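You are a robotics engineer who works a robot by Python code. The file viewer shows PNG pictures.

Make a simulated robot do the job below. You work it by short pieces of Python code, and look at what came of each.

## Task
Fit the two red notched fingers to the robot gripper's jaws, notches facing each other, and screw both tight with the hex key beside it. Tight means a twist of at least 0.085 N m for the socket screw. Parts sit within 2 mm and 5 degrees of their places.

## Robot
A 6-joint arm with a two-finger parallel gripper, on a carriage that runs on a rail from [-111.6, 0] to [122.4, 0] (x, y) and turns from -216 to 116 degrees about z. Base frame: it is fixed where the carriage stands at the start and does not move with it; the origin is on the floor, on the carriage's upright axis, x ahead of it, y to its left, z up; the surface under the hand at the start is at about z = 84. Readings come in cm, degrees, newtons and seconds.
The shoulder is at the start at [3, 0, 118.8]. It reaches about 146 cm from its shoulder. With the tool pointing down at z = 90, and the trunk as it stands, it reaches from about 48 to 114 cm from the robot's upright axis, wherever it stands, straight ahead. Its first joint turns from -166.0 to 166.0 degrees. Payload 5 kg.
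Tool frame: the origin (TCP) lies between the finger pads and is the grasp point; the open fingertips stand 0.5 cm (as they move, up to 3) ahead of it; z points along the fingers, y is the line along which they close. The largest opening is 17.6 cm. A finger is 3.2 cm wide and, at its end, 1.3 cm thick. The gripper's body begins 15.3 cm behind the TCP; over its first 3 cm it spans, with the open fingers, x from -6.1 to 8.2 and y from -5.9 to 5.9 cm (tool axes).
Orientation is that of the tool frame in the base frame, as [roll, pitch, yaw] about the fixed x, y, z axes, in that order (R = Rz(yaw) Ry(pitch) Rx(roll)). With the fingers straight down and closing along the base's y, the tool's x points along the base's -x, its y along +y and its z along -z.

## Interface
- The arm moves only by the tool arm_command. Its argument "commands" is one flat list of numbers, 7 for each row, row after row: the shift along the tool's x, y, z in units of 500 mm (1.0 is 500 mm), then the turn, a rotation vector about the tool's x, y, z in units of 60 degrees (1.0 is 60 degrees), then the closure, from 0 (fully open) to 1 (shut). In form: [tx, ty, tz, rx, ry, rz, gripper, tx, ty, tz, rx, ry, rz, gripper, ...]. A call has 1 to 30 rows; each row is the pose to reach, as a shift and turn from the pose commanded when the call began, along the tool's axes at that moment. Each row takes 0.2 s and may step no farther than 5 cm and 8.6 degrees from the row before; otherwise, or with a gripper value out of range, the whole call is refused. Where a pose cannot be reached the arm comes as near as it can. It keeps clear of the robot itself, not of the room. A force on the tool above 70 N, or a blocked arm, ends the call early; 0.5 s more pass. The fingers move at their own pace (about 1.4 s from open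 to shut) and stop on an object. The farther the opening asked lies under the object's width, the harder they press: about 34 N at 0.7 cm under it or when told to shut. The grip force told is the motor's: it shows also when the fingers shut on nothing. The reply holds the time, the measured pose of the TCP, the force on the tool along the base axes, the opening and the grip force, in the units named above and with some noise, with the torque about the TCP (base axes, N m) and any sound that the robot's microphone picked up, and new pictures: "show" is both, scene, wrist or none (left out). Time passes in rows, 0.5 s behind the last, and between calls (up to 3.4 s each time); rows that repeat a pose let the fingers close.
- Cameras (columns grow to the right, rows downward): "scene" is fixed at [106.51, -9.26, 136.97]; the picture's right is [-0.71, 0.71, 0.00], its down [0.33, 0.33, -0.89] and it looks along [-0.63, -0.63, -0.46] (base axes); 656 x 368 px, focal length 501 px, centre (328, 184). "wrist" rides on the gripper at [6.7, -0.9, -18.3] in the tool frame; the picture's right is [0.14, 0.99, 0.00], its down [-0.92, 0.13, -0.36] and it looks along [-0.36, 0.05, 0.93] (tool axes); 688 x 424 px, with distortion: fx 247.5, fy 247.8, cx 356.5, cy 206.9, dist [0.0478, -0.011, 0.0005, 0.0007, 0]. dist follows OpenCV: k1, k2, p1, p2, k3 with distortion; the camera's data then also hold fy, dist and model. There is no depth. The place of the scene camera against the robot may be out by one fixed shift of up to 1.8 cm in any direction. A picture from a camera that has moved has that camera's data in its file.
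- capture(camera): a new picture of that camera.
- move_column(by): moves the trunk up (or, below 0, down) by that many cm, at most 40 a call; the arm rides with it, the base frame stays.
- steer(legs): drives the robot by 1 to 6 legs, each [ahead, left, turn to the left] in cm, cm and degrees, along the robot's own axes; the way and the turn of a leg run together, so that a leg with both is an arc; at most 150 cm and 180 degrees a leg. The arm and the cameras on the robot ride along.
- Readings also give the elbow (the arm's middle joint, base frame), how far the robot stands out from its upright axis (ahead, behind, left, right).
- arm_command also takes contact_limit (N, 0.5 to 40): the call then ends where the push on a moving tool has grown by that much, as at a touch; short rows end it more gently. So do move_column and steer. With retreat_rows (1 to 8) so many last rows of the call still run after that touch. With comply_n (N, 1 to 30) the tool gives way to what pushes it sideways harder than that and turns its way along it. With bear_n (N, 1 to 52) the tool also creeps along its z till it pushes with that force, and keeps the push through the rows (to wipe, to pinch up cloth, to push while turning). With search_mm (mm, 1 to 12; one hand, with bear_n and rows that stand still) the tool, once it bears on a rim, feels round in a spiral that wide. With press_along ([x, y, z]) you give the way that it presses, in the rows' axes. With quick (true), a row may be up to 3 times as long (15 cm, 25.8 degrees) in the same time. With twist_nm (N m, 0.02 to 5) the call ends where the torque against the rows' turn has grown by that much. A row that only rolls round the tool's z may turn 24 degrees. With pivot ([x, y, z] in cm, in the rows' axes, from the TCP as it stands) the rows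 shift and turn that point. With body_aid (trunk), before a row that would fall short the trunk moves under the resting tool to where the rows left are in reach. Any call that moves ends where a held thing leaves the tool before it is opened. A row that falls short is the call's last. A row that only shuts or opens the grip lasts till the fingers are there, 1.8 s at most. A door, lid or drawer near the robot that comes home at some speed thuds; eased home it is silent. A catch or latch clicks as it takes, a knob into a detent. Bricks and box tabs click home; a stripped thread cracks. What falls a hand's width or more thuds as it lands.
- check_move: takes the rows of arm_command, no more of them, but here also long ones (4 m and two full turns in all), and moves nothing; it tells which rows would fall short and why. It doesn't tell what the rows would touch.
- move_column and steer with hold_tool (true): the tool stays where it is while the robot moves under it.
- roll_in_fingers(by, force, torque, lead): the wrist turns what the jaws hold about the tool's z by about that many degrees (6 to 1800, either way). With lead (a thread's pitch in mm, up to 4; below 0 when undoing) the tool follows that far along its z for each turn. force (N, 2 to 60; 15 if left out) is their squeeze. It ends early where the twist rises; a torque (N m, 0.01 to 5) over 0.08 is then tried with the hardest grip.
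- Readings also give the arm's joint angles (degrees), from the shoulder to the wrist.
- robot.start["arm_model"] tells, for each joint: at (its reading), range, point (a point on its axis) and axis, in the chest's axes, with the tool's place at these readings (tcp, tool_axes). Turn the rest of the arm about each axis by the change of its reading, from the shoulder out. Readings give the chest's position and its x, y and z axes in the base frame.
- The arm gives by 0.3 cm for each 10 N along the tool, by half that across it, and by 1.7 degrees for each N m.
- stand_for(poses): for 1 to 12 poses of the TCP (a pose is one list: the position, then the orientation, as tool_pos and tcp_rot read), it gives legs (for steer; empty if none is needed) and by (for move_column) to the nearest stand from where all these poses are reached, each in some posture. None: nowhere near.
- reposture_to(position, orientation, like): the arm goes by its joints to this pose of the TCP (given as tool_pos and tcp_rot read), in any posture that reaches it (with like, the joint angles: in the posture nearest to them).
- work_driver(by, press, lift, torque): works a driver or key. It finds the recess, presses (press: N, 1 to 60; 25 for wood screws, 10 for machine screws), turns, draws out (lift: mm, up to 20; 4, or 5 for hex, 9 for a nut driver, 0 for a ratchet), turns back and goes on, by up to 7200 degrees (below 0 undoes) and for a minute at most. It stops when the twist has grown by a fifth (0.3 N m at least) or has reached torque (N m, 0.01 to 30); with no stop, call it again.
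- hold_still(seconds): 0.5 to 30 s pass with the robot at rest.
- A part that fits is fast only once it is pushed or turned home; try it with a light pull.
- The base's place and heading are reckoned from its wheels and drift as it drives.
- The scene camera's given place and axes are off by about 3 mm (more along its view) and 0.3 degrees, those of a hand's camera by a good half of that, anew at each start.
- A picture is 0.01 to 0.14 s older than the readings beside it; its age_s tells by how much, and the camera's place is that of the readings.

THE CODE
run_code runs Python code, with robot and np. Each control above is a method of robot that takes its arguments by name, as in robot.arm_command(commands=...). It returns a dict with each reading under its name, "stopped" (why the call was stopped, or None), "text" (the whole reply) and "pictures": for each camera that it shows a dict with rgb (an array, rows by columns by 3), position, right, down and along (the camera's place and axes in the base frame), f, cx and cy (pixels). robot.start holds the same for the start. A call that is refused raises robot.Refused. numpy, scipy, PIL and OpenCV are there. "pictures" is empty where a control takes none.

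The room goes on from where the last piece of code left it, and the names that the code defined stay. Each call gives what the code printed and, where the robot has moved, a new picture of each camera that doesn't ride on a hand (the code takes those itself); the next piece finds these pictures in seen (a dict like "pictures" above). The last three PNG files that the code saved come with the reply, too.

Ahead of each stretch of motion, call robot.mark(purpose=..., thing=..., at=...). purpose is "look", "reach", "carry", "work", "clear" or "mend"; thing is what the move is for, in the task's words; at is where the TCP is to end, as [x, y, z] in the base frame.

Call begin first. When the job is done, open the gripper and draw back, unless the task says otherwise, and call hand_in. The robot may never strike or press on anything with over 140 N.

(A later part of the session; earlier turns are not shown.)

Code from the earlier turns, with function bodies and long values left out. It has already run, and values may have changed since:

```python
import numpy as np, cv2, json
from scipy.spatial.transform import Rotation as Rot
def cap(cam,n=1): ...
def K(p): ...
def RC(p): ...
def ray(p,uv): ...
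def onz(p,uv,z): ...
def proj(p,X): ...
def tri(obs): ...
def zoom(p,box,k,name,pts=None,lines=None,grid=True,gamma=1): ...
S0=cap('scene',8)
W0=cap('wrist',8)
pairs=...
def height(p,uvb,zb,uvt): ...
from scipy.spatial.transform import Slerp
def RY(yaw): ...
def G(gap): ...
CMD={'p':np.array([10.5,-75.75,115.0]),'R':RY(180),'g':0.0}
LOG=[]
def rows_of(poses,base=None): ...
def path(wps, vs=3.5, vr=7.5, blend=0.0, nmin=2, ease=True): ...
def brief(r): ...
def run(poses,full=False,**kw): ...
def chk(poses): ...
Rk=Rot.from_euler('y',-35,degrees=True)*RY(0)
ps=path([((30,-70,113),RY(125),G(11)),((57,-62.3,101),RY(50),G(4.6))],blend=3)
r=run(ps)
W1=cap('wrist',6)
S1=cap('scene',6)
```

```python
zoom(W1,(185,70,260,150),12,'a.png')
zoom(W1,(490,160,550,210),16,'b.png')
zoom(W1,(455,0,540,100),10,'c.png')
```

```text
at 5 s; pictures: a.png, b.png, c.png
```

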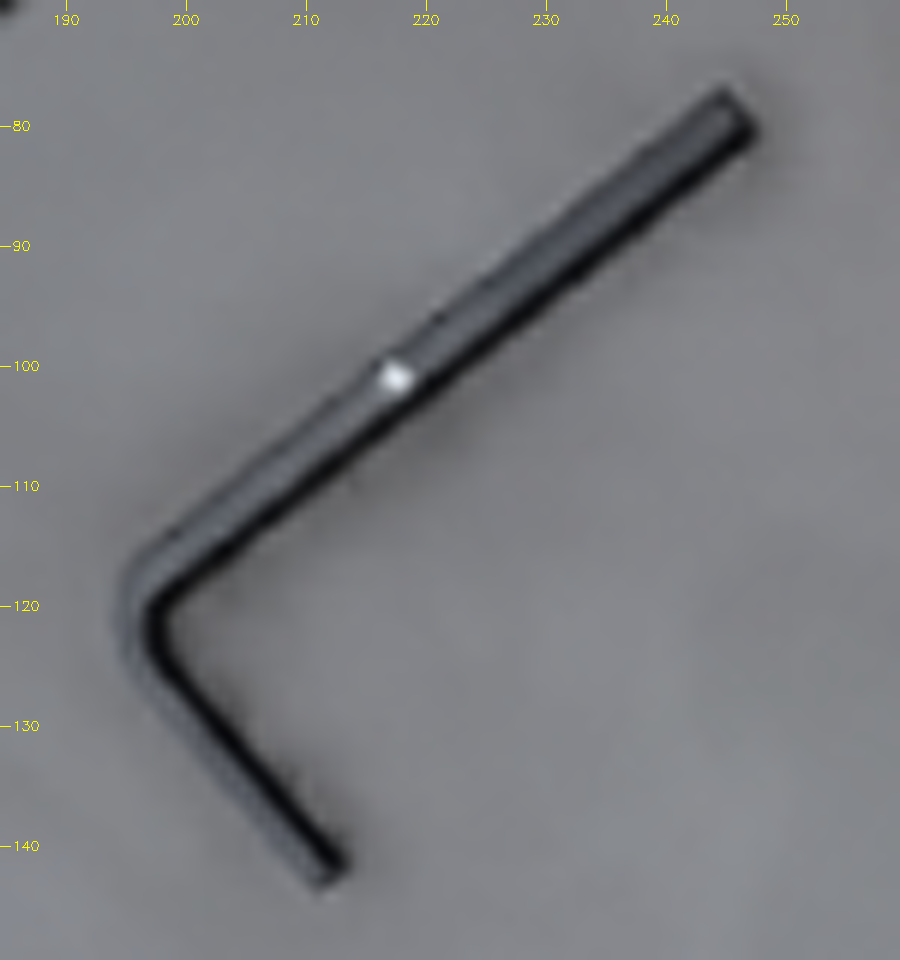

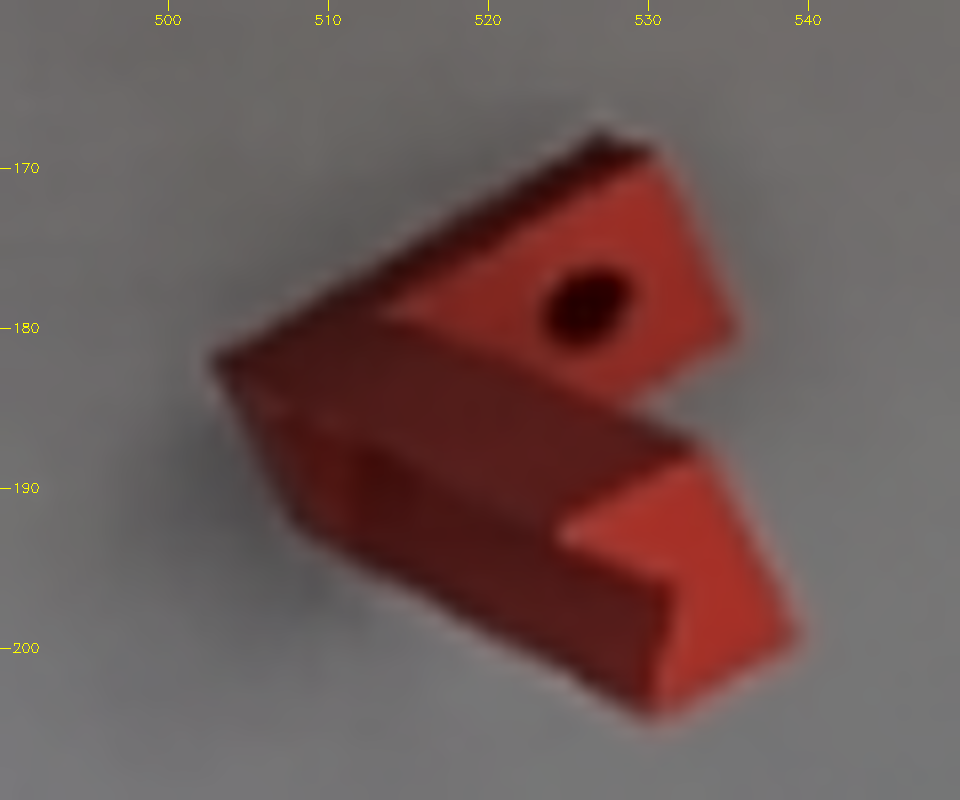

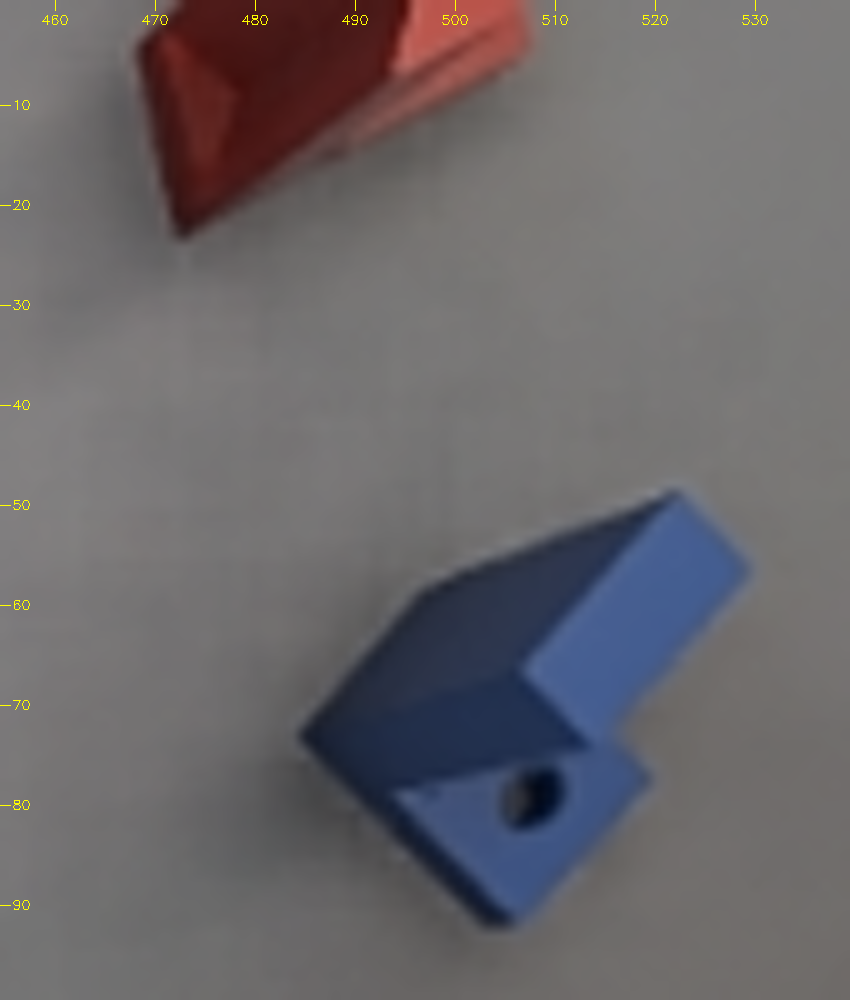

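```python
from scipy.optimize import least_squares
VIEWS={'S':S0,'W0':W0,'W1':W1}
OBS={}
def ob(v,**kw):
    for k,uv in kw.items(): OBS.setdefault(k,{})[v]=np.array(uv,float)
for k,(a,b) in pairs.items():
    if k in('keybend',):continue
    k={'bolt':'b_mp'}.get(k,k);ob('S',**{k:a});ob('W0',**{k:b})
ob('W0',b_mm=(391,330.4))
ob('S',b_pp=(301.3,305.6),b_pm=(265.6,280.1),hA=(294,248.4),hB=(332.9,227.6),R2hole=(167.6,259.2),B1hole=(200.6,303.1),R2heel=(184.6,258),R2t1=(181.3,234.7),R2t2=(175.7,237.6),R2t3=(168.4,233.2),pl_pp=(301,312.5),pl_pm=(259.4,282),pl_mp=(367.3,268.7),B1t=(207.9,289.6))
ob('W1',b_pp=(390.5,38),b_pm=(422.6,105.1),b_mp=(298.3,105.8),b_mm=(335.3,161.7),hA=(398,79.2),hB=(327.7,127.8),keytip=(246,78.8),keyshort=(212.2,142.6),R2hole=(526.2,178.7),B1hole=(507.7,79),R2heel=(502.6,182),R2t1=(524,193),R2t2=(533.3,187.3),R2t3=(539.8,199.6),pl_pp=(392.8,27.5),pl_pm=(430.4,107),pl_mp=(290.6,103.6),B1t=(522.5,48.3))
def adj(p,dp,dr):
    q=dict(p);R=RC(p);u,_,vt=np.linalg.svd(R);R=u@vt
    q['position']=p['position']+R.T@dp
    R2=Rot.from_rotvec(np.radians(dr)).as_matrix().T@R
    q['right'],q['down'],q['along']=R2;return q
def fproj(p,X):
    c=(np.atleast_2d(X)-p['position'])@RC(p).T;x=c[:,0]/c[:,2];y=c[:,1]/c[:,2]
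    k1,k2,p1,p2,_=p.get('dist',np.zeros(5));r2=x*x+y*y;s=1+k1*r2+k2*r2*r2
    return np.c_[p['f']*(x*s+2*p1*x*y+p2*(r2+2*x*x))+p['cx'],p.get('fy',p['f'])*(y*s+p1*(r2+2*y*y)+2*p2*x*y)+p['cy']]
CAL={'w':np.zeros(6),'s':np.zeros(6)};PT={};CV={}
def BA(verbose=True):
    names=[k for k in OBS if len(OBS[k])>=2];wv=[v for v in VIEWS if v!='S']
    X0=np.array([PT.get(k,tri([(VIEWS[v],uv) for v,uv in OBS[k].items()])[0]) for k in names])
    idx={v:[i for i,k in enumerate(names) if v in OBS[k]] for v in VIEWS}
    uv={v:np.array([OBS[names[i]][v] for i in idx[v]]) for v in VIEWS}
    sg={v:np.array([.2 if (names[i].startswith('b_') or 'hole' in names[i] or names[i].startswith('yh')) else .45 for i in idx[v]]) for v in VIEWS}
    def cams(x):
        c={'S':adj(S0,x[6:9],x[9:12])}
        for j,v in enumerate(wv):
            e=x[12+6*j:18+6*j]
            c[v]=adj(VIEWS[v],x[:3]+e[:3]+np.cross(np.radians(e[3:]),[0,0,-19.5]),x[3:6]+e[3:])
        return c
    n0=12+6*len(wv)
    def res(x):
        c=cams(x);X=x[n0:].reshape(-1,3)
        o=[x[:3]/.15,x[3:6]/.2,x[6:9]/1.,x[9:12]/.3,(x[12:n0].reshape(-1,6)/[.04,.04,.04,.07,.07,.07]).ravel()]
        for v in VIEWS:
            if idx[v]: o.append(((fproj(c[v],X[idx[v]])-uv[v])/sg[v][:,None]).ravel())
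        return np.concatenate(o)
    s=least_squares(res,np.r_[CAL['w'],CAL['s'],np.zeros(n0-12),X0.ravel()],loss='soft_l1',f_scale=2)
    x=s.x;sd=np.sqrt(np.diag(np.linalg.inv(s.jac.T@s.jac)))
    CAL['w']=x[:6];CAL['s']=x[6:12];CV.update(cams(x));X=x[n0:].reshape(-1,3)
    print('cost',s.cost,'wrist',x[:6],'+-',sd[:6],'scene',x[6:12])
    for i,k in enumerate(names):
        PT[k]=X[i]
        if verbose is True or (verbose and k in verbose): print(k,X[i],'+-',sd[n0+3*i:n0+3*i+3],'maxres',round(max(np.abs(fproj(CV[v],X[i])[0]-u).max() for v,u in OBS[k].items()),2))
BA()
def toolcam(p,pos,R):
    q=dict(p);q['position']=R.inv().apply(p['position']-np.array(pos))
    for k in('right','down','along'):q[k]=R.inv().apply(p[k])
    return q
TC0=toolcam(W1,r['tool_pos'],Rot.from_euler('xyz',r['tcp_rot'],degrees=True));print(TC0['position'],RC(TC0))
TC00=toolcam(W0,robot.start['tool_pos'],Rot.from_euler('xyz',robot.start['tcp_rot'],degrees=True));print(TC00['position'],RC(TC00))
def onax(p,uv,ax,val):
    o,d=ray(p,uv);return o+d*(val-o[ax])/d[ax]
for z in(2.2,2.6,3.0):
    print(z,[onax(TC0,uv,2,z) for uv in[(332,171.7),(383.5,179),(328.7,205),(377.4,211)]])
TS=toolcam(CV['S'],r['tool_pos'],CMD['R'])
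print([onax(TS,uv,0,1.5) for uv in[(294.7,187.4),(323,186.4)]])
```

```text
cost 7.05083381983847 wrist [ 0.018 -0.004 -0.031  0.048  0.1    0.082] +- [0.111 0.14  0.148 0.123 0.123 0.172] scene [ 0.203  1.414  0.412 -0.055  0.08  -0.43 ]
yh1 [ 40.95  -63.125  85.397] +- [0.093 0.093 0.272] maxres 0.05
yh2 [ 45.323 -63.132  85.371] +- [0.093 0.092 0.272] maxres 0.06
keytip [ 51.005 -46.382  84.042] +- [0.129 0.163 0.287] maxres 0.43
keyshort [ 41.905 -49.846  84.082] +- [0.126 0.144 0.282] maxres 0.25
s1foot [ 36.721 -68.923  83.902] +- [0.124 0.108 0.297] maxres 0.02
s1head [ 36.661 -68.998  85.737] +- [0.123 0.106 0.288] maxres 0.06
s2foot [ 54.496 -77.63   83.835] +- [0.146 0.119 0.3  ] maxres 0.13
s2head [ 54.465 -77.614  85.77 ] +- [0.145 0.116 0.29 ] maxres 0.02
b_mp [ 54.796 -52.396  84.925] +- [0.111 0.13  0.278] maxres 0.16
ycorner [ 38.703 -61.6    85.411] +- [0.127 0.122 0.283] maxres 0.09
ycorner2 [ 47.559 -61.604  85.482] +- [0.126 0.122 0.281] maxres 0.13
b_mm [ 54.825 -60.774  84.936] +- [0.097 0.097 0.279] maxres 0.05
b_pp [ 68.219 -52.354  84.929] +- [0.161 0.146 0.276] maxres 0.05
b_pm [ 68.233 -60.754  84.949] +- [0.153 0.118 0.286] maxres 0.1
hA [ 65.716 -56.555  91.929] +- [0.144 0.128 0.256] maxres 0.03
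hB [ 57.337 -56.576  91.895] +- [0.115 0.119 0.263] maxres 0.16
R2hole [ 76.262 -77.329  84.497] +- [0.196 0.167 0.32 ] maxres 0.09
B1hole [ 78.346 -63.784  84.499] +- [0.21  0.134 0.294] maxres 0.05
R2heel [ 73.594 -76.432  83.841] +- [0.185 0.178 0.337] maxres 0.22
R2t1 [ 73.567 -76.521  88.651] +- [0.182 0.179 0.307] maxres 0.16
R2t2 [ 74.737 -76.339  88.715] +- [0.19  0.179 0.306] maxres 0.28
R2t3 [ 74.913 -78.402  88.695] +- [0.191 0.192 0.31 ] maxres 0.17
pl_pp [ 69.    -51.574  84.58 ] +- [0.17  0.155 0.285] maxres 0.07
pl_pm [ 69.017 -61.497  84.606] +- [0.163 0.128 0.3  ] maxres 0.37
pl_mp [ 54.064 -51.626  84.618] +- [0.125 0.14  0.295] maxres 0.05
B1t [ 78.377 -61.008  88.739] +- [0.213 0.141 0.274] maxres 0.09
[  6.721  -0.828 -18.269] [[ 0.138  0.99  -0.   ]
 [-0.923  0.128 -0.363]
 [-0.359  0.05   0.932]]
[  6.57   -1.138 -18.311] [[ 0.136  0.991 -0.   ]
 [-0.924  0.127 -0.361]
 [-0.357  0.049  0.933]]
2.2 [array([ 1.682, -2.2  ,  2.2  ]), array([1.656, 2.197, 2.2  ]), array([-1.335, -2.185,  2.2  ]), array([-1.307,  2.178,  2.2  ])]
2.6 [array([ 1.583, -2.227,  2.6  ]), array([1.557, 2.256, 2.6  ]), array([-1.492, -2.211,  2.6  ]), array([-1.464,  2.237,  2.6  ])]
3.0 [array([ 1.485, -2.253,  3.   ]), array([1.458, 2.315, 3.   ]), array([-1.65 , -2.238,  3.   ]), array([-1.621,  2.295,  3.   ])]
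[array([1.5  , 2.379, 3.118]), array([ 1.5  , -2.183,  3.114])]
at 5 s; pictures: none, as the robot has not moved
```

```python
print(r['text'])
for i in range(3):
    c=robot.capture(camera='wrist');q=c['pictures']['wrist'];print(c.keys(),q['position'],q['right'],q['down'],q['along'],q['age_s'])
Sc=CV['S'];zt=83.85
for k,uv,z in [('R1 footcorner',(221.7,348.5),zt),('R1 heel',(244.6,336.7),zt),('R1 hole',(223.9,337),84.5),('f1',(221.4,344.5),84.5),('f2',(214.2,336.5),84.5),('t1',(242,309.8),88.7),('t2',(234.8,313.7),88.7),('t3',(227.4,305.9),88.7),('t4',(235,302),88.7)]: print(k,onz(Sc,uv,z))
print('wall',[onz(CV['W1'],uv,zt) for uv in[(685,178),(470,276),(340,340)]])
```

```text
time_s: 4.7
tool_pos: [57.07, -62.39, 100.95]
tcp_rot: [-179.9, 0.0, 50.0]
contact_force: [-0.4, -0.6, -0.1]
ft_torque: [-0.05, 0.0, 0.02]
finger_gap: 4.54
grasp_force: 0.1
joint angles: [49.1, 41.3, 0.0, 94.0, 0.0, 44.7, 80.9]
elbow: [33.4, -34.99, 164.73]
joints allow a turn about the tool's z of: [90.0, -250.0]
trunk travel left (down, up): [-15.5, 19.5]
robot x, y, heading: [-0.06, -0.29, 0.3]
stands out: [145.4, 134.6, 35.9, 69.7]
chest position: [-0.03, 0.02, 118.72]
chest axes: [[1.0, 0.0, 0.0], [0.0, 1.0, -0.0001], [0.0, 0.0001, 1.0]]
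dict_keys(['stopped', 'text', 'taken', 'pictures']) [ 60.78 -56.73 119.22] [ 0.847 -0.531 -0.002] [-0.495 -0.79   0.363] [-0.194 -0.307 -0.932] 0.02
dict_keys(['stopped', 'text', 'taken', 'pictures']) [ 60.78 -56.73 119.22] [ 0.847 -0.531 -0.002] [-0.495 -0.79   0.363] [-0.194 -0.307 -0.932] 0.02
dict_keys(['stopped', 'text', 'taken', 'pictures']) [ 60.78 -56.73 119.22] [ 0.847 -0.531 -0.002] [-0.495 -0.79   0.363] [-0.194 -0.307 -0.932] 0.02
R1 footcorner [ 80.984 -54.496  83.85 ]
R1 heel [ 77.431 -54.087  83.85 ]
R1 hole [ 79.874 -55.486  84.5  ]
f1 [ 80.92  -54.559  84.5  ]
f2 [ 80.777 -56.509  84.5  ]
t1 [ 77.402 -54.153  88.7  ]
t2 [ 78.554 -54.208  88.7  ]
t3 [ 78.362 -56.199  88.7  ]
t4 [ 77.146 -56.124  88.7  ]
wall [array([ 94.803, -89.172,  83.85 ]), array([ 63.13 , -89.247,  83.85 ]), array([ 36.387, -89.72 ,  83.85 ])]
at 5 s; pictures: none, as the robot has not moved
```

```python
robot.mark(purpose='reach',thing='first red notched finger',at=[77.9,-55.2,89.3])
ps=path([((76,-55.8,99),RY(0),G(3.8)),((77.9,-55.15,93.5),RY(-6.5),G(3.8))],blend=1.5)
r=run(ps)
POSE={'W0':(np.array([10.5,-75.75,115.0]),RY(180),robot.start),'W1':(np.array([57,-62.3,101.]),RY(50),LOG[0])}
def snap(name,n=6):
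    p=cap('wrist',n);POSE[name]=(CMD['p'].copy(),CMD['R'],LOG[-1]);globals()[name]=p
    t=toolcam(p,LOG[-1]['tool_pos'],Rot.from_euler('xyz',LOG[-1]['tcp_rot'],degrees=True));t2=toolcam(p,CMD['p'],CMD['R'])
    print('cam in meas tool',t['position'],'in cmd tool',t2['position'],t2['right'],t2['along']);return p
snap('W2')
zoom(W2,(0,0,688,424),2,'w.png');zoom(W2,(305,110,415,230),10,'a.png')
```

```text
{'stopped': None, 'time_s': 7.3, 'tool_pos': [77.83, -55.43, 93.42], 'tcp_rot': [180.0, 0.3, -6.5], 'contact_force': [0.9, 0.2, -0.3], 'ft_torque': [0.03, -0.05, 0.01], 'finger_gap': 3.9, 'grasp_force': 0.1, 'joint angles': [36.4, 53.2, 0.0, 77.8, -0.3, 49.2, 150.2]}
 meas-cmd [-0.07 -0.28 -0.08] [0.034 0.298 0.   ]
cam in meas tool [  6.788  -1.066 -18.196] in cmd tool [  6.846  -0.78  -18.08 ] [ 0.139  0.99  -0.001] [-0.364  0.052  0.93 ]
at 7 s; pictures: scene, w.png, a.png
```

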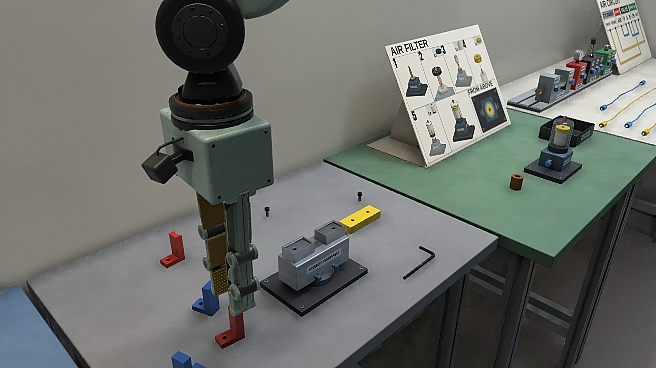

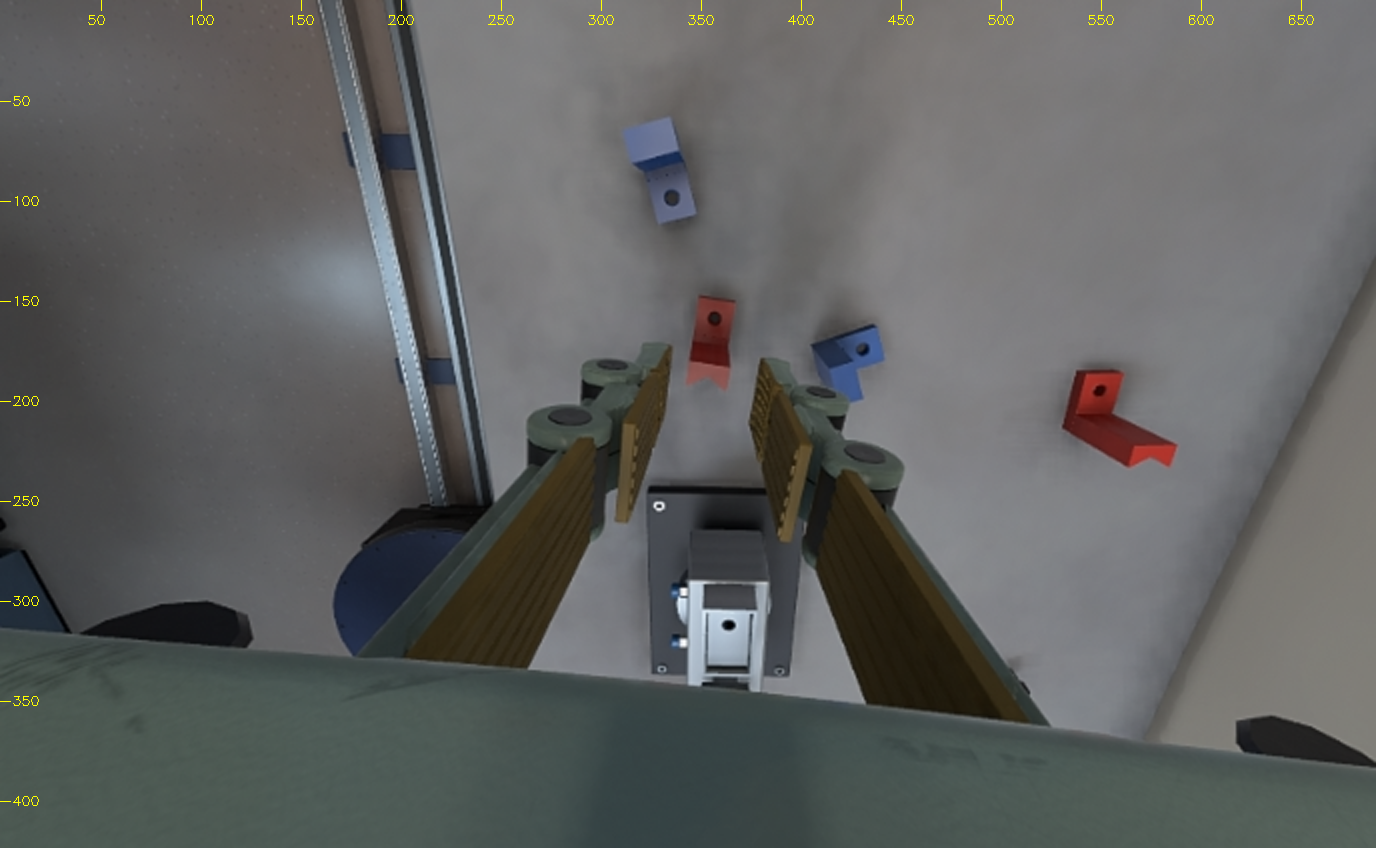

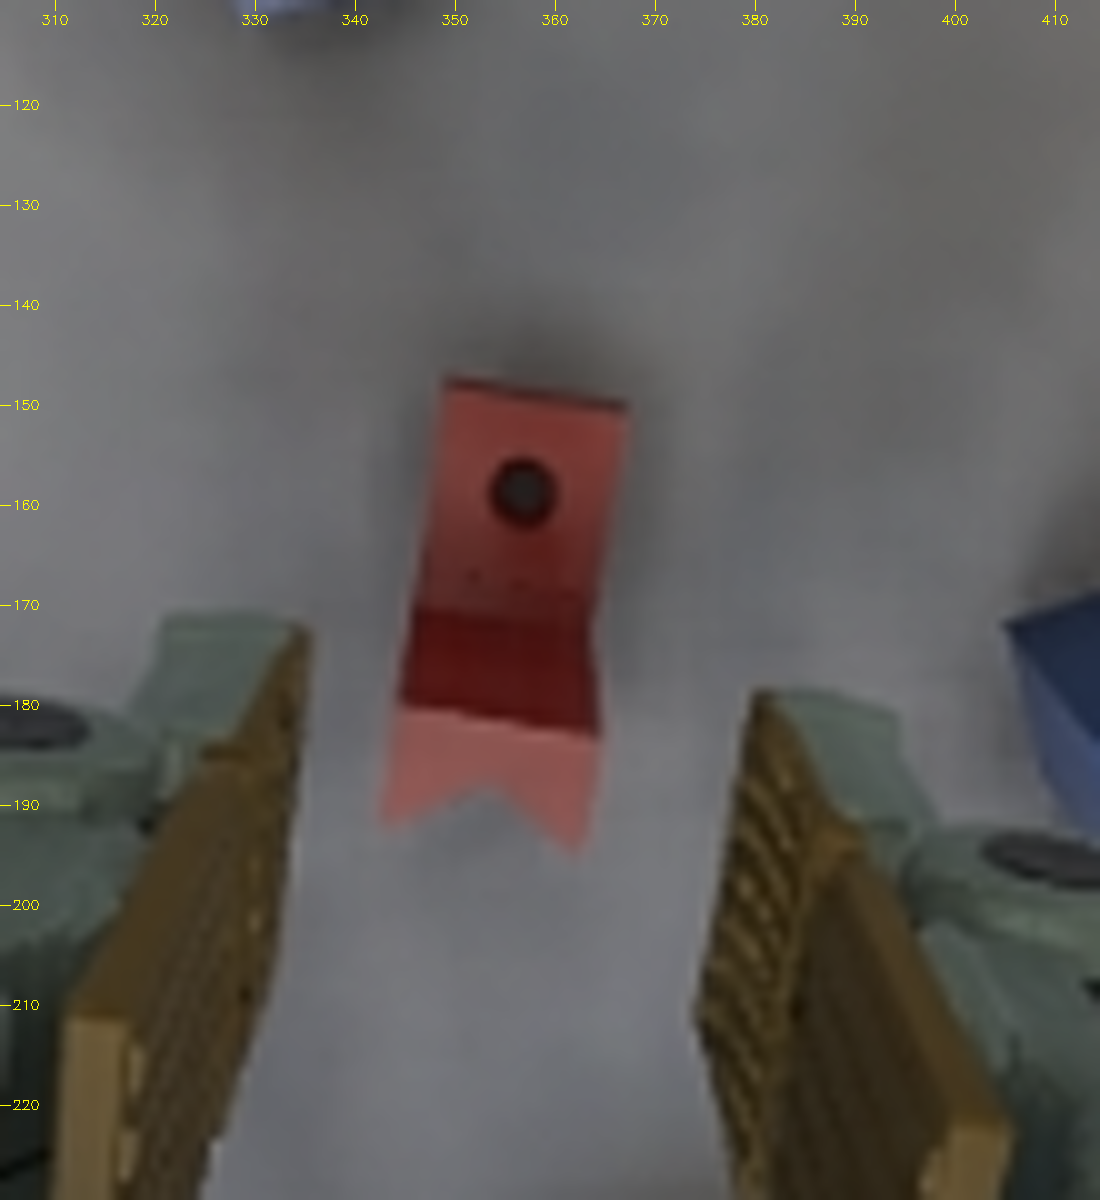

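```python
zoom(W2,(315,235,410,350),10,'a.png');zoom(W2,(520,175,600,240),12,'b.png');zoom(W2,(400,155,450,205),14,'c.png')
```

```text
at 7 s; pictures: a.png, b.png, c.png
```

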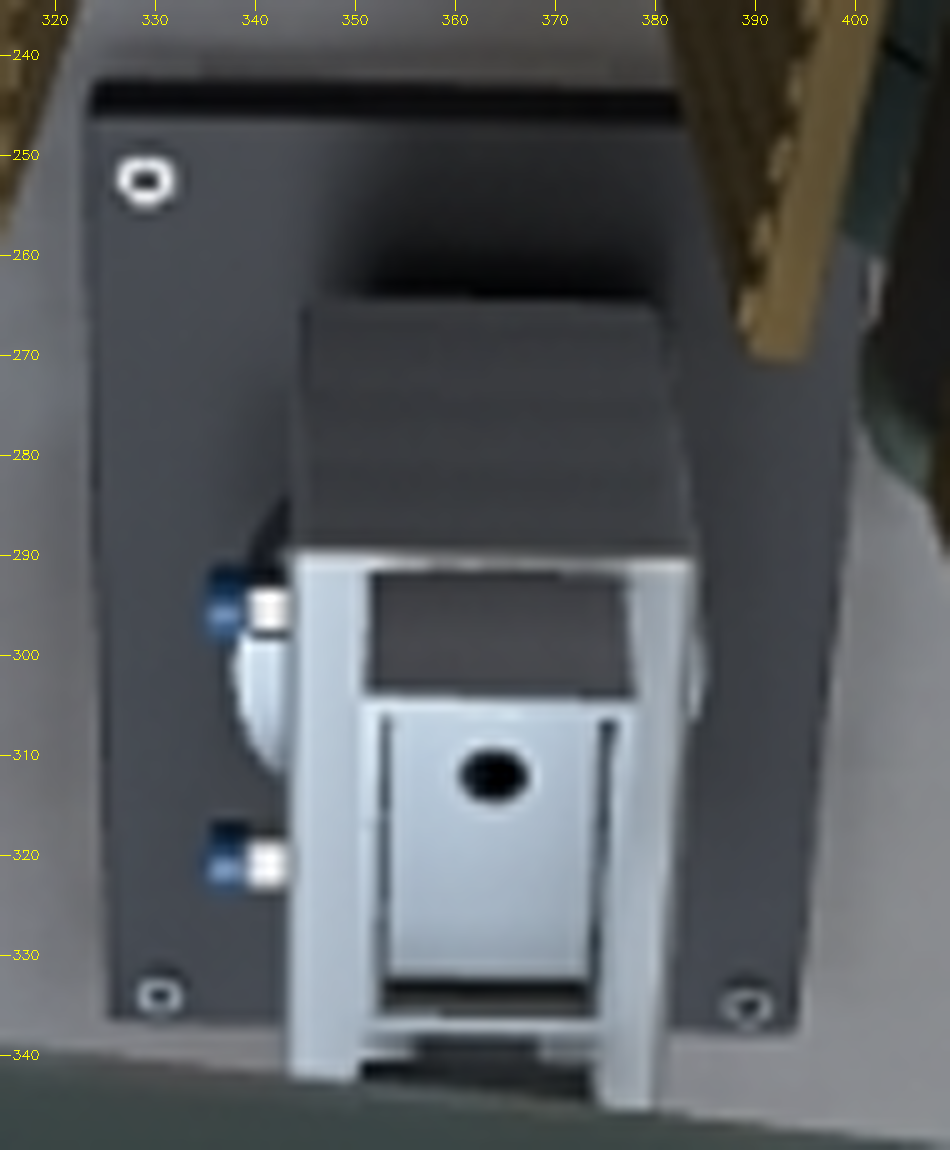

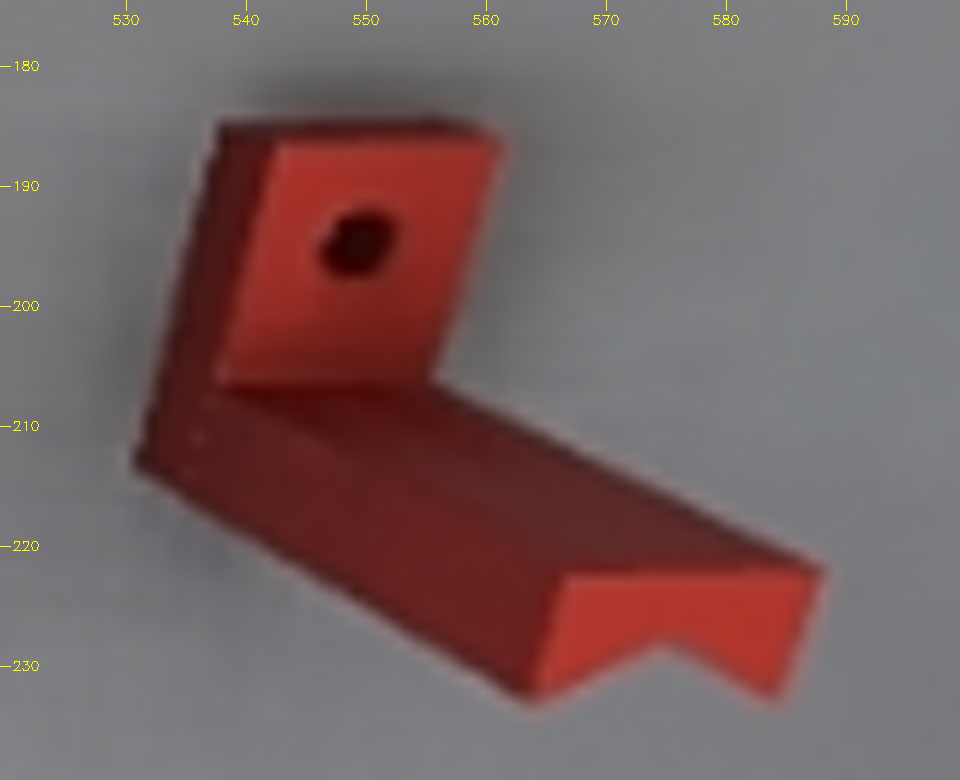

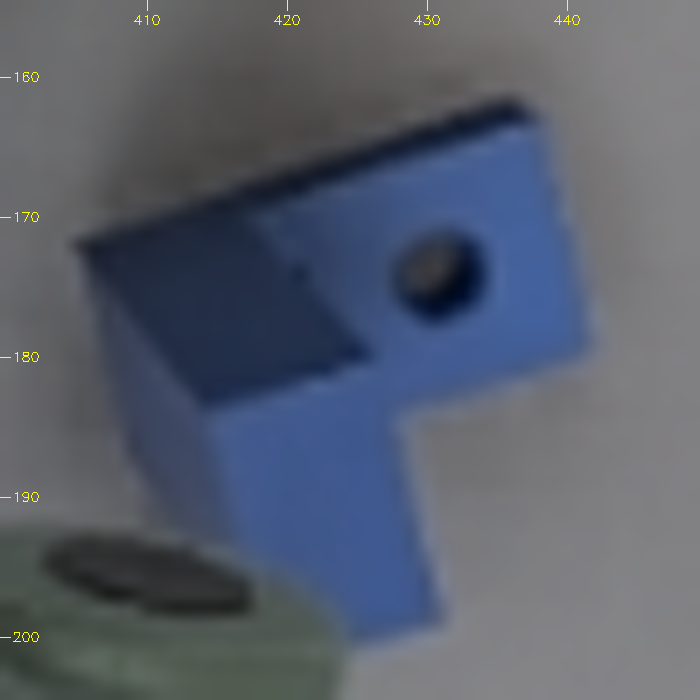

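```python
VIEWS['W2']=W2
ob('W2',b_pp=(329.1,252.5),b_mp=(330.4,334.1),b_mm=(389.3,335.1),hA=(363.9,312.05),R2hole=(549.4,194.8),R2heel=(530.4,213.3),R2t1=(563.8,233.8),R2t2=(566.7,222.4),R2t3=(588.4,221.8),B1hole=(430.9,174.2),B1t=(413.8,183.9),
 R1hole=(356.8,158.85),R1t1=(342.4,193),R1t2=(344.4,180),R1t3=(364.8,183.3),R1t4=(362.8,195.6),R1f1=(348.8,148.3),R1f2=(367.5,150.9))
ob('S',R1hole=(223.9,337),R1t1=(242,309.8),R1t2=(234.8,313.7),R1t3=(227.4,305.9),R1t4=(235,302),R1f1=(221.4,344.5),R1f2=(214.2,336.5))
BA()
for v in('W0','W1','W2'): print(v,CV[v]['position']-VIEWS[v]['position'])
print('pocket A',[onz(CV['W1'],uv,PT['hA'][2]+.15) for uv in[(403.7,60.6),(414.3,83),(379.9,106.2),(368.8,85)]])
print('pocket B',[onz(CV['W1'],uv,PT['hA'][2]+.15) for uv in[(312.3,125),(324.8,143.4),(354.6,123),(343,103.4)]])
print('far wall of A',height(CV['W2'],(363,332.4),PT['hA'][2],(363,336.2)))
```

```text
cost 12.801411548976631 wrist [-0.005 -0.042 -0.047  0.036  0.118 -0.024] +- [0.093 0.099 0.145 0.102 0.109 0.128] scene [ 0.384  1.431  0.469 -0.033  0.003 -0.425]
yh1 [ 40.922 -63.096  85.426] +- [0.078 0.061 0.193] maxres 0.04
yh2 [ 45.295 -63.095  85.403] +- [0.076 0.06  0.19 ] maxres 0.07
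keytip [ 50.961 -46.341  84.075] +- [0.106 0.082 0.201] maxres 0.4
keyshort [ 41.863 -49.819  84.107] +- [0.111 0.081 0.202] maxres 0.22
s1foot [ 36.7   -68.9    83.932] +- [0.113 0.096 0.218] maxres 0.01
s1head [ 36.639 -68.975  85.766] +- [0.113 0.094 0.214] maxres 0.05
s2foot [ 54.479 -77.573  83.885] +- [0.11  0.106 0.209] maxres 0.16
s2head [ 54.448 -77.556  85.818] +- [0.109 0.103 0.205] maxres 0.05
b_mp [ 54.762 -52.338  84.966] +- [0.08  0.062 0.187] maxres 0.2
ycorner [ 38.674 -61.575  85.437] +- [0.115 0.096 0.209] maxres 0.08
ycorner2 [ 47.529 -61.563  85.515] +- [0.112 0.095 0.203] maxres 0.14
b_mm [ 54.806 -60.728  84.975] +- [0.066 0.052 0.189] maxres 0.08
b_pp [ 68.177 -52.279  84.982] +- [0.074 0.07  0.178] maxres 0.06
b_pm [ 68.204 -60.668  85.012] +- [0.065 0.06  0.183] maxres 0.08
hA [ 65.687 -56.481  91.967] +- [0.073 0.067 0.176] maxres 0.11
hB [ 57.312 -56.517  91.932] +- [0.084 0.071 0.2  ] maxres 0.23
R2hole [ 76.239 -77.175  84.59 ] +- [0.066 0.074 0.19 ] maxres 0.16
B1hole [ 78.305 -63.674  84.57 ] +- [0.071 0.067 0.182] maxres 0.05
R2heel [ 73.608 -76.313  83.867] +- [0.072 0.096 0.208] maxres 0.47
R2t1 [ 73.528 -76.374  88.796] +- [0.068 0.089 0.191] maxres 0.47
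R2t2 [ 74.743 -76.263  88.773] +- [0.069 0.089 0.19 ] maxres 0.57
R2t3 [ 74.896 -78.272  88.794] +- [0.07  0.094 0.192] maxres 0.27
pl_pp [ 68.955 -51.499  84.634] +- [0.084 0.081 0.193] maxres 0.07
pl_pm [ 68.987 -61.408  84.671] +- [0.077 0.079 0.201] maxres 0.39
pl_mp [ 54.03  -51.578  84.659] +- [0.099 0.076 0.21 ] maxres 0.05
B1t [ 78.339 -60.884  88.789] +- [0.075 0.074 0.181] maxres 0.24
R1hole [ 79.802 -55.404  84.544] +- [0.08  0.08  0.187] maxres 0.06
R1t1 [ 77.277 -54.068  88.742] +- [0.094 0.086 0.203] maxres 0.39
R1t2 [ 78.492 -54.229  88.642] +- [0.092 0.087 0.203] maxres 0.4
R1t3 [ 78.252 -56.198  88.66 ] +- [0.09  0.086 0.205] maxres 0.0
R1t4 [ 77.044 -56.053  88.73 ] +- [0.092 0.085 0.205] maxres 0.21
R1f1 [ 80.876 -54.505  84.526] +- [0.091 0.092 0.207] maxres 0.24
R1f2 [ 80.659 -56.534  84.432] +- [0.09  0.091 0.211] maxres 0.02
W0 [-0.057 -0.014  0.03 ]
W1 [0.01  0.064 0.053]
W2 [ 0.056 -0.009  0.004]
pocket A [array([ 66.845, -55.411,  92.117]), array([ 66.848, -57.623,  92.117]), array([ 62.989, -57.625,  92.117]), array([ 63.013, -55.4  ,  92.117])]
pocket B [array([ 56.147, -55.459,  92.117]), array([ 56.19 , -57.663,  92.117]), array([ 59.978, -57.614,  92.117]), array([ 59.972, -55.43 ,  92.117])]
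far wall of A [ 62.986 -56.475  92.426]
at 7 s; pictures: none, as the robot has not moved
```

```python
pg=np.array([77.8,-55.1,89.3]);Rg=RY(-6.7)
ps=path([(pg,Rg,G(3.8))],vs=1.8)+[(pg,Rg,G(1.25))]*2
r=run(ps)
snap('W3');zoom(W3,(305,130,415,230),10,'a.png')
```

```text
{'stopped': None, 'time_s': 9.7, 'tool_pos': [77.76, -55.22, 89.29], 'tcp_rot': [179.9, 0.1, -6.9], 'contact_force': [-0.3, 0.4, 0.1], 'ft_torque': [0.0, 0.0, 0.0], 'finger_gap': 2.0, 'grasp_force': 33.6, 'joint angles': [36.4, 55.4, 0.0, 78.5, -0.2, 46.2, 150.6]}
 meas-cmd [-0.04 -0.12 -0.01] [-0.087  0.111 -0.2  ]
cam in meas tool [  6.894  -0.917 -18.214] in cmd tool [  6.904  -0.801 -18.19 ] [ 0.134  0.991 -0.   ] [-0.362  0.05   0.931]
at 10 s; pictures: scene, a.png
```

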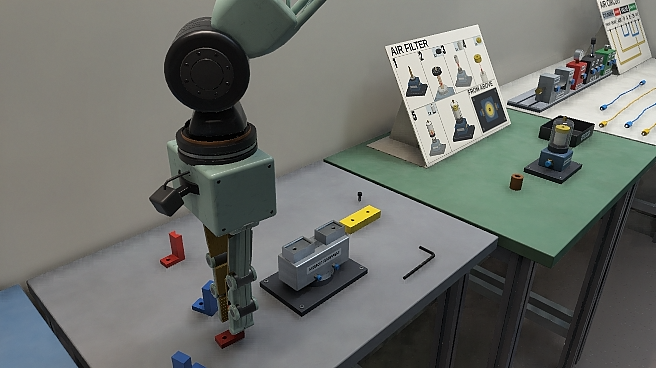

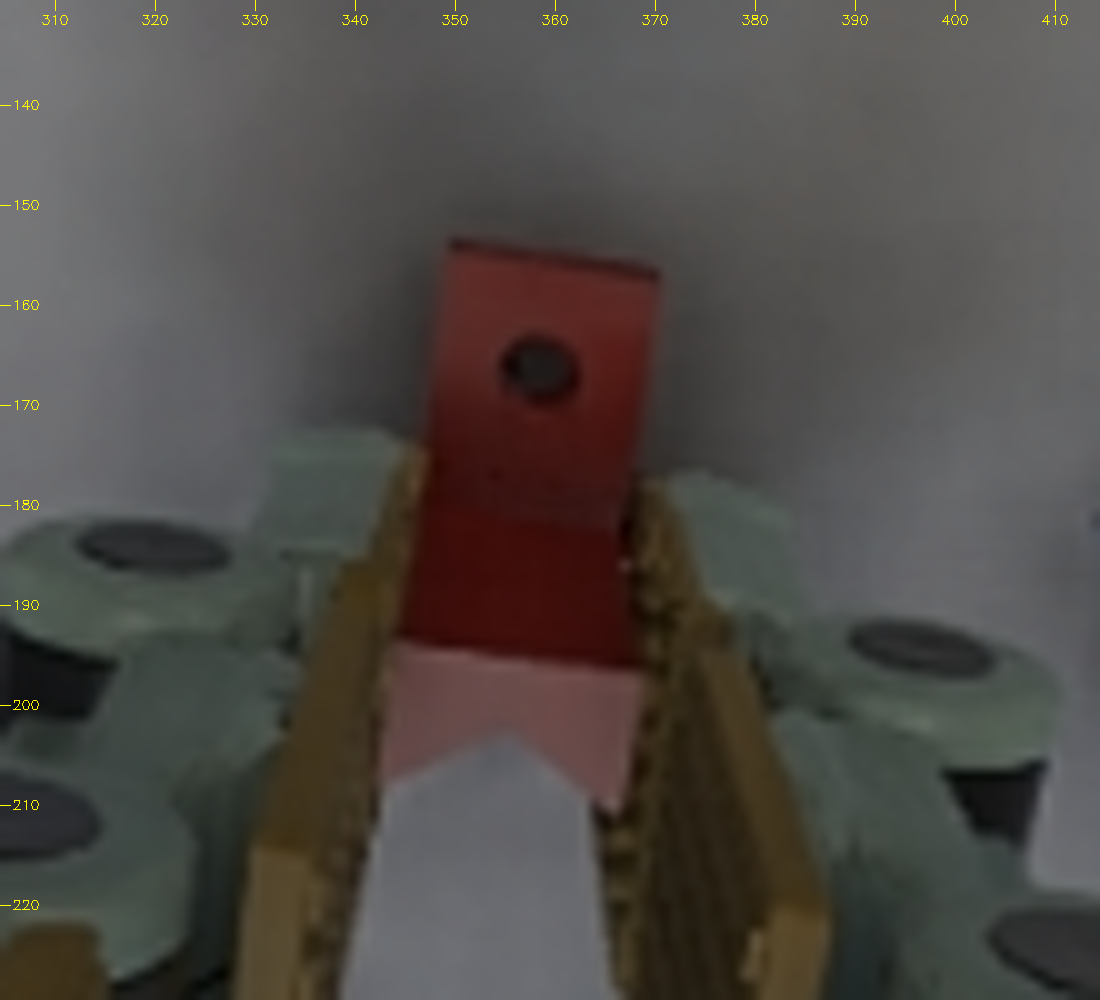

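```python
def wc(p): return adj(p,CAL['w'][:3],CAL['w'][3:])
h=onz(wc(W3),(358.5,166.5),84.55);hT=CMD['R'].inv().apply(h-CMD['p']);print(h,hT)
hC=RC(wc(W3))@(h-wc(W3)['position'])
Ra=RY(0.3);pA=PT['hA']+[0,-0.01,0.63]-Ra.apply(hT);print(pA)
robot.mark(purpose='carry',thing='first red notched finger',at=list(map(float,pA)))
g=CMD['g']
ps=path([(CMD['p']+[0,0,6],Rg,g),((73,-55.6,100.6),RY(-3),g),(pA+[0.5,0,3.3],Ra,g),(pA+[0,0,1.0],Ra,g)],vs=2.6,blend=0.8)
r=run(ps)
snap('W4');zoom(W4,(295,110,425,290),6,'a.png');S4=cap('scene',6);zoom(S4,(270,190,350,270),12,'b.png')
```

```text
[ 79.856 -55.434  84.55 ] [2.081 0.092 4.75 ]
[ 63.605 -56.41   97.347]
{'stopped': None, 'time_s': 12.6, 'tool_pos': [63.47, -56.35, 98.26], 'tcp_rot': [180.0, 0.1, 0.2], 'contact_force': [0.2, -0.5, 0.4], 'ft_torque': [-0.05, 0.04, 0.0], 'finger_gap': 2.0, 'grasp_force': 33.7, 'joint angles': [42.9, 43.0, 0.0, 94.4, -0.2, 42.6, 137.0]}
 meas-cmd [-0.135  0.06  -0.087] [-0.   0.1 -0.1]
cam in meas tool [  6.811  -0.816 -18.282] in cmd tool [  6.709  -0.865 -18.183] [ 0.137  0.991 -0.002] [-0.36   0.052  0.932]
at 13 s; pictures: scene, a.png, b.png
```

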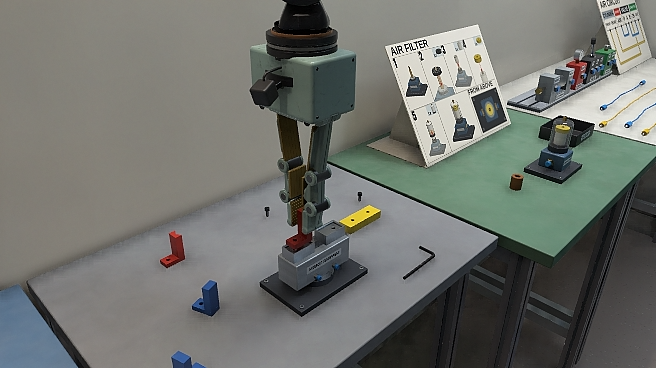

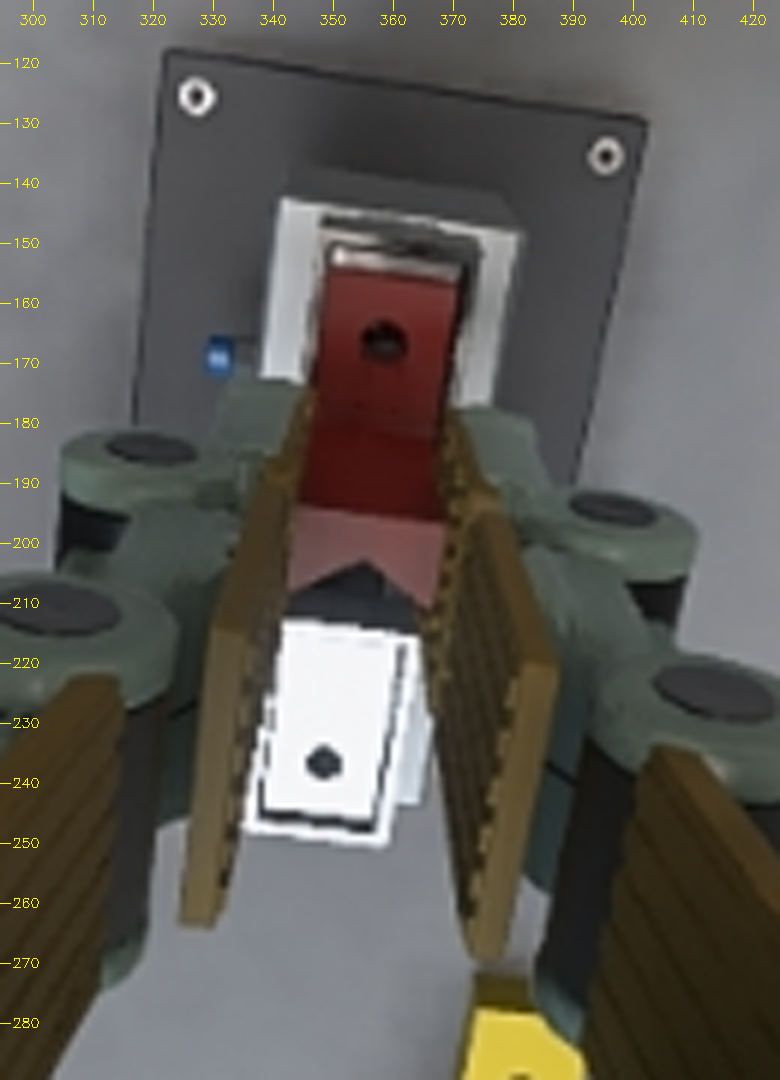

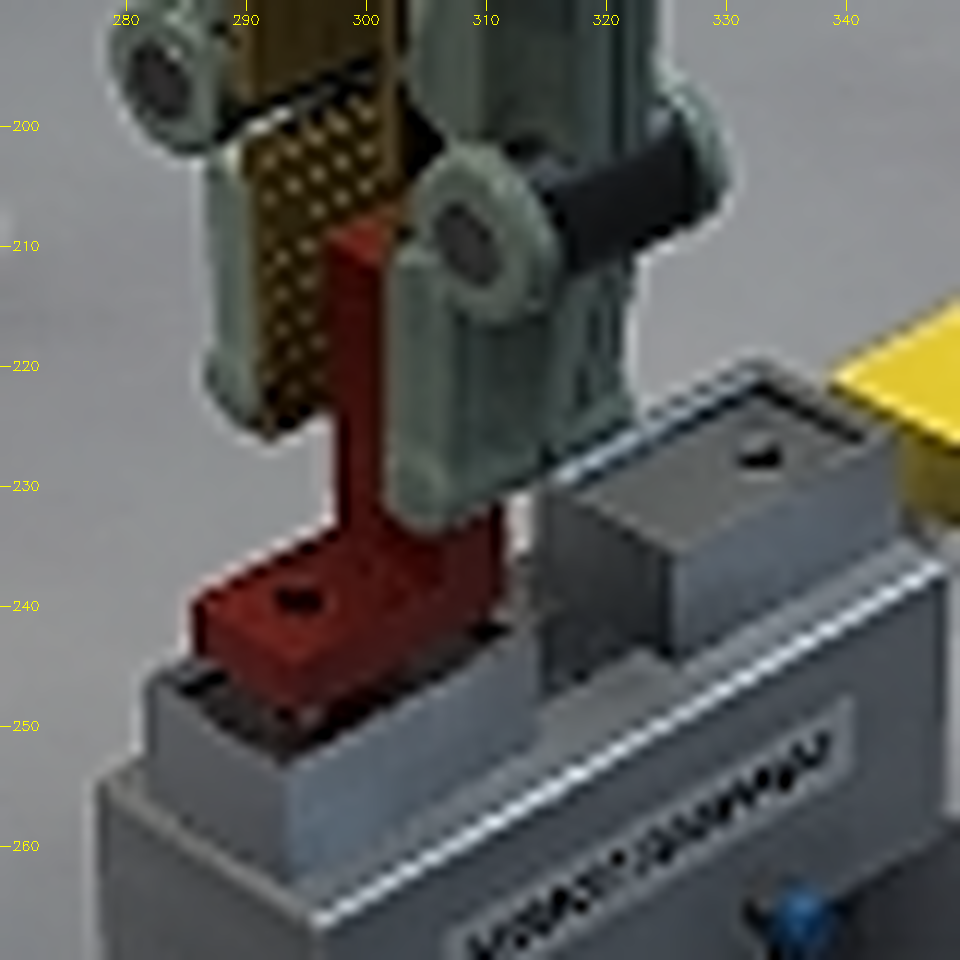

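```python
from scipy.ndimage import map_coordinates
from scipy.optimize import minimize
def sym(p,uv,rad=3.5,ch=None):
    g=p['rgb'].astype(float).mean(2) if ch is None else p['rgb'][:,:,ch].astype(float)
    x0,y0=int(uv[0])-15,int(uv[1])-15;x0=max(x0,0);y0=max(y0,0);g=g[y0:y0+31,x0:x0+31]
    a=np.array([(r_*np.cos(t),r_*np.sin(t)) for r_ in np.arange(.5,rad+.01,.5) for t in np.linspace(0,np.pi,12,endpoint=False)])
    def f(c):
        u=map_coordinates(g,[c[1]-y0+a[:,1],c[0]-x0+a[:,0]],order=3);v=map_coordinates(g,[c[1]-y0-a[:,1],c[0]-x0-a[:,0]],order=3)
        return ((u-v)**2).mean()/(np.r_[u,v].var()+1)
    best=min([np.array(uv)+[i,j] for i in np.arange(-2,2.1,.5) for j in np.arange(-2,2.1,.5)],key=f)
    s=minimize(f,best,method='Nelder-Mead',options=dict(xatol=.01,initial_simplex=[best,best+[.3,0],best+[0,.3]]));return s.x,s.fun
def addview(v,names,rad=None):
    p=globals()[v];VIEWS[v]=p
    for k in names:
        u0=fproj(wc(p),PT[k])[0];d=np.linalg.norm(PT[k]-p['position'])
        u,q=sym(p,u0,rad or (0.33 if k.startswith('b_') else 0.5)*247/d+.5,ch=0 if k[0] in 'Ry' else None);print(k,u0,u,round(q,3))
        if q<.3: ob(v,**{k:u})
for v in('W1','W2'):
    addview(v,[k for k in OBS if k.startswith('b_') and v in OBS[k]])
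addview('W4',['b_pp','b_pm','hB','yh2','yh1','R2hole','B1hole'])
addview('W3',['b_pp','R2hole'])
BA(['hA','hB','yh1','yh2','R2hole'])
print(sym(W3,(358.5,166.5),5.5,0),sym(W4,(358.5,166.5),5.5,0))
c=CV['W4'];hw=c['position']+RC(c).T@hC;print('held hole',hw,'err',hw-PT['hA'],c['position']-W4['position'])
print('tri with scene',tri([(c,(358.5,166.5)),(CV['S'],(294.5,239.6))]))
zoom(W4,(335,135,385,185),18,'a.png',pts=fproj(c,[PT['hA']+[dx,dy,dz] for dx,dy,dz in[(1.1,1.1,0),(1.1,-1.1,0),(1.1,1.1,.35),(1.1,-1.1,.35)]]))
```

```text
b_mp [298.113 105.759] [298.35  105.934] 0.172
b_mm [335.22  161.765] [335.364 161.81 ] 0.15
b_pp [390.377  37.868] [390.449  38.079] 0.052
b_pm [422.612 105.062] [422.676 105.233] 0.117
b_mp [330.663 333.849] [330.499 334.123] 0.253
b_mm [389.327 334.824] [389.396 335.312] 0.624
b_pp [329.238 252.324] [329.089 252.573] 0.119
b_pp [326.561 125.143] [327.257 125.582] 0.09
b_pm [394.811 135.247] [395.542 135.584] 0.125
hB [348.002 235.958] [348.516 236.739] 0.032
yh2 [381.242 290.123] [381.247 290.622] 0.005
yh1 [376.468 312.418] [376.475 312.866] 0.028
R2hole [552.851  81.617] [553.981  82.336] 0.169
B1hole [440.646  42.061] [443.153  41.953] 0.23
b_pp [327.221 273.18 ] [327.204 273.237] 0.091
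R2hole [582.927 206.646] [583.123 207.025] 0.097
cost 26.08037321006684 wrist [-0.048 -0.041 -0.045  0.024  0.141 -0.117] +- [0.088 0.093 0.144 0.094 0.106 0.114] scene [ 0.425  1.351  0.394 -0.064 -0.013 -0.455]
yh1 [ 40.887 -63.097  85.442] +- [0.061 0.05  0.177] maxres 0.04
yh2 [ 45.259 -63.085  85.422] +- [0.06  0.048 0.177] maxres 0.13
hA [ 65.662 -56.476  91.976] +- [0.066 0.061 0.17 ] maxres 0.1
hB [ 57.273 -56.517  91.97 ] +- [0.076 0.06  0.189] maxres 0.2
R2hole [ 76.237 -77.167  84.596] +- [0.057 0.066 0.176] maxres 0.21
(array([358.488, 166.79 ]), np.float64(0.18919583619039068)) (array([358.487, 166.836]), np.float64(0.4074988601850041))
held hole [ 65.555 -56.378  93.537] err [-0.107  0.098  1.562] [ 0.059  0.104 -0.014]
tri with scene (array([ 65.57 , -56.379,  93.59 ]), [array([ 0., -0.]), array([ 0., -0.])])
at 13 s; pictures: a.png
```

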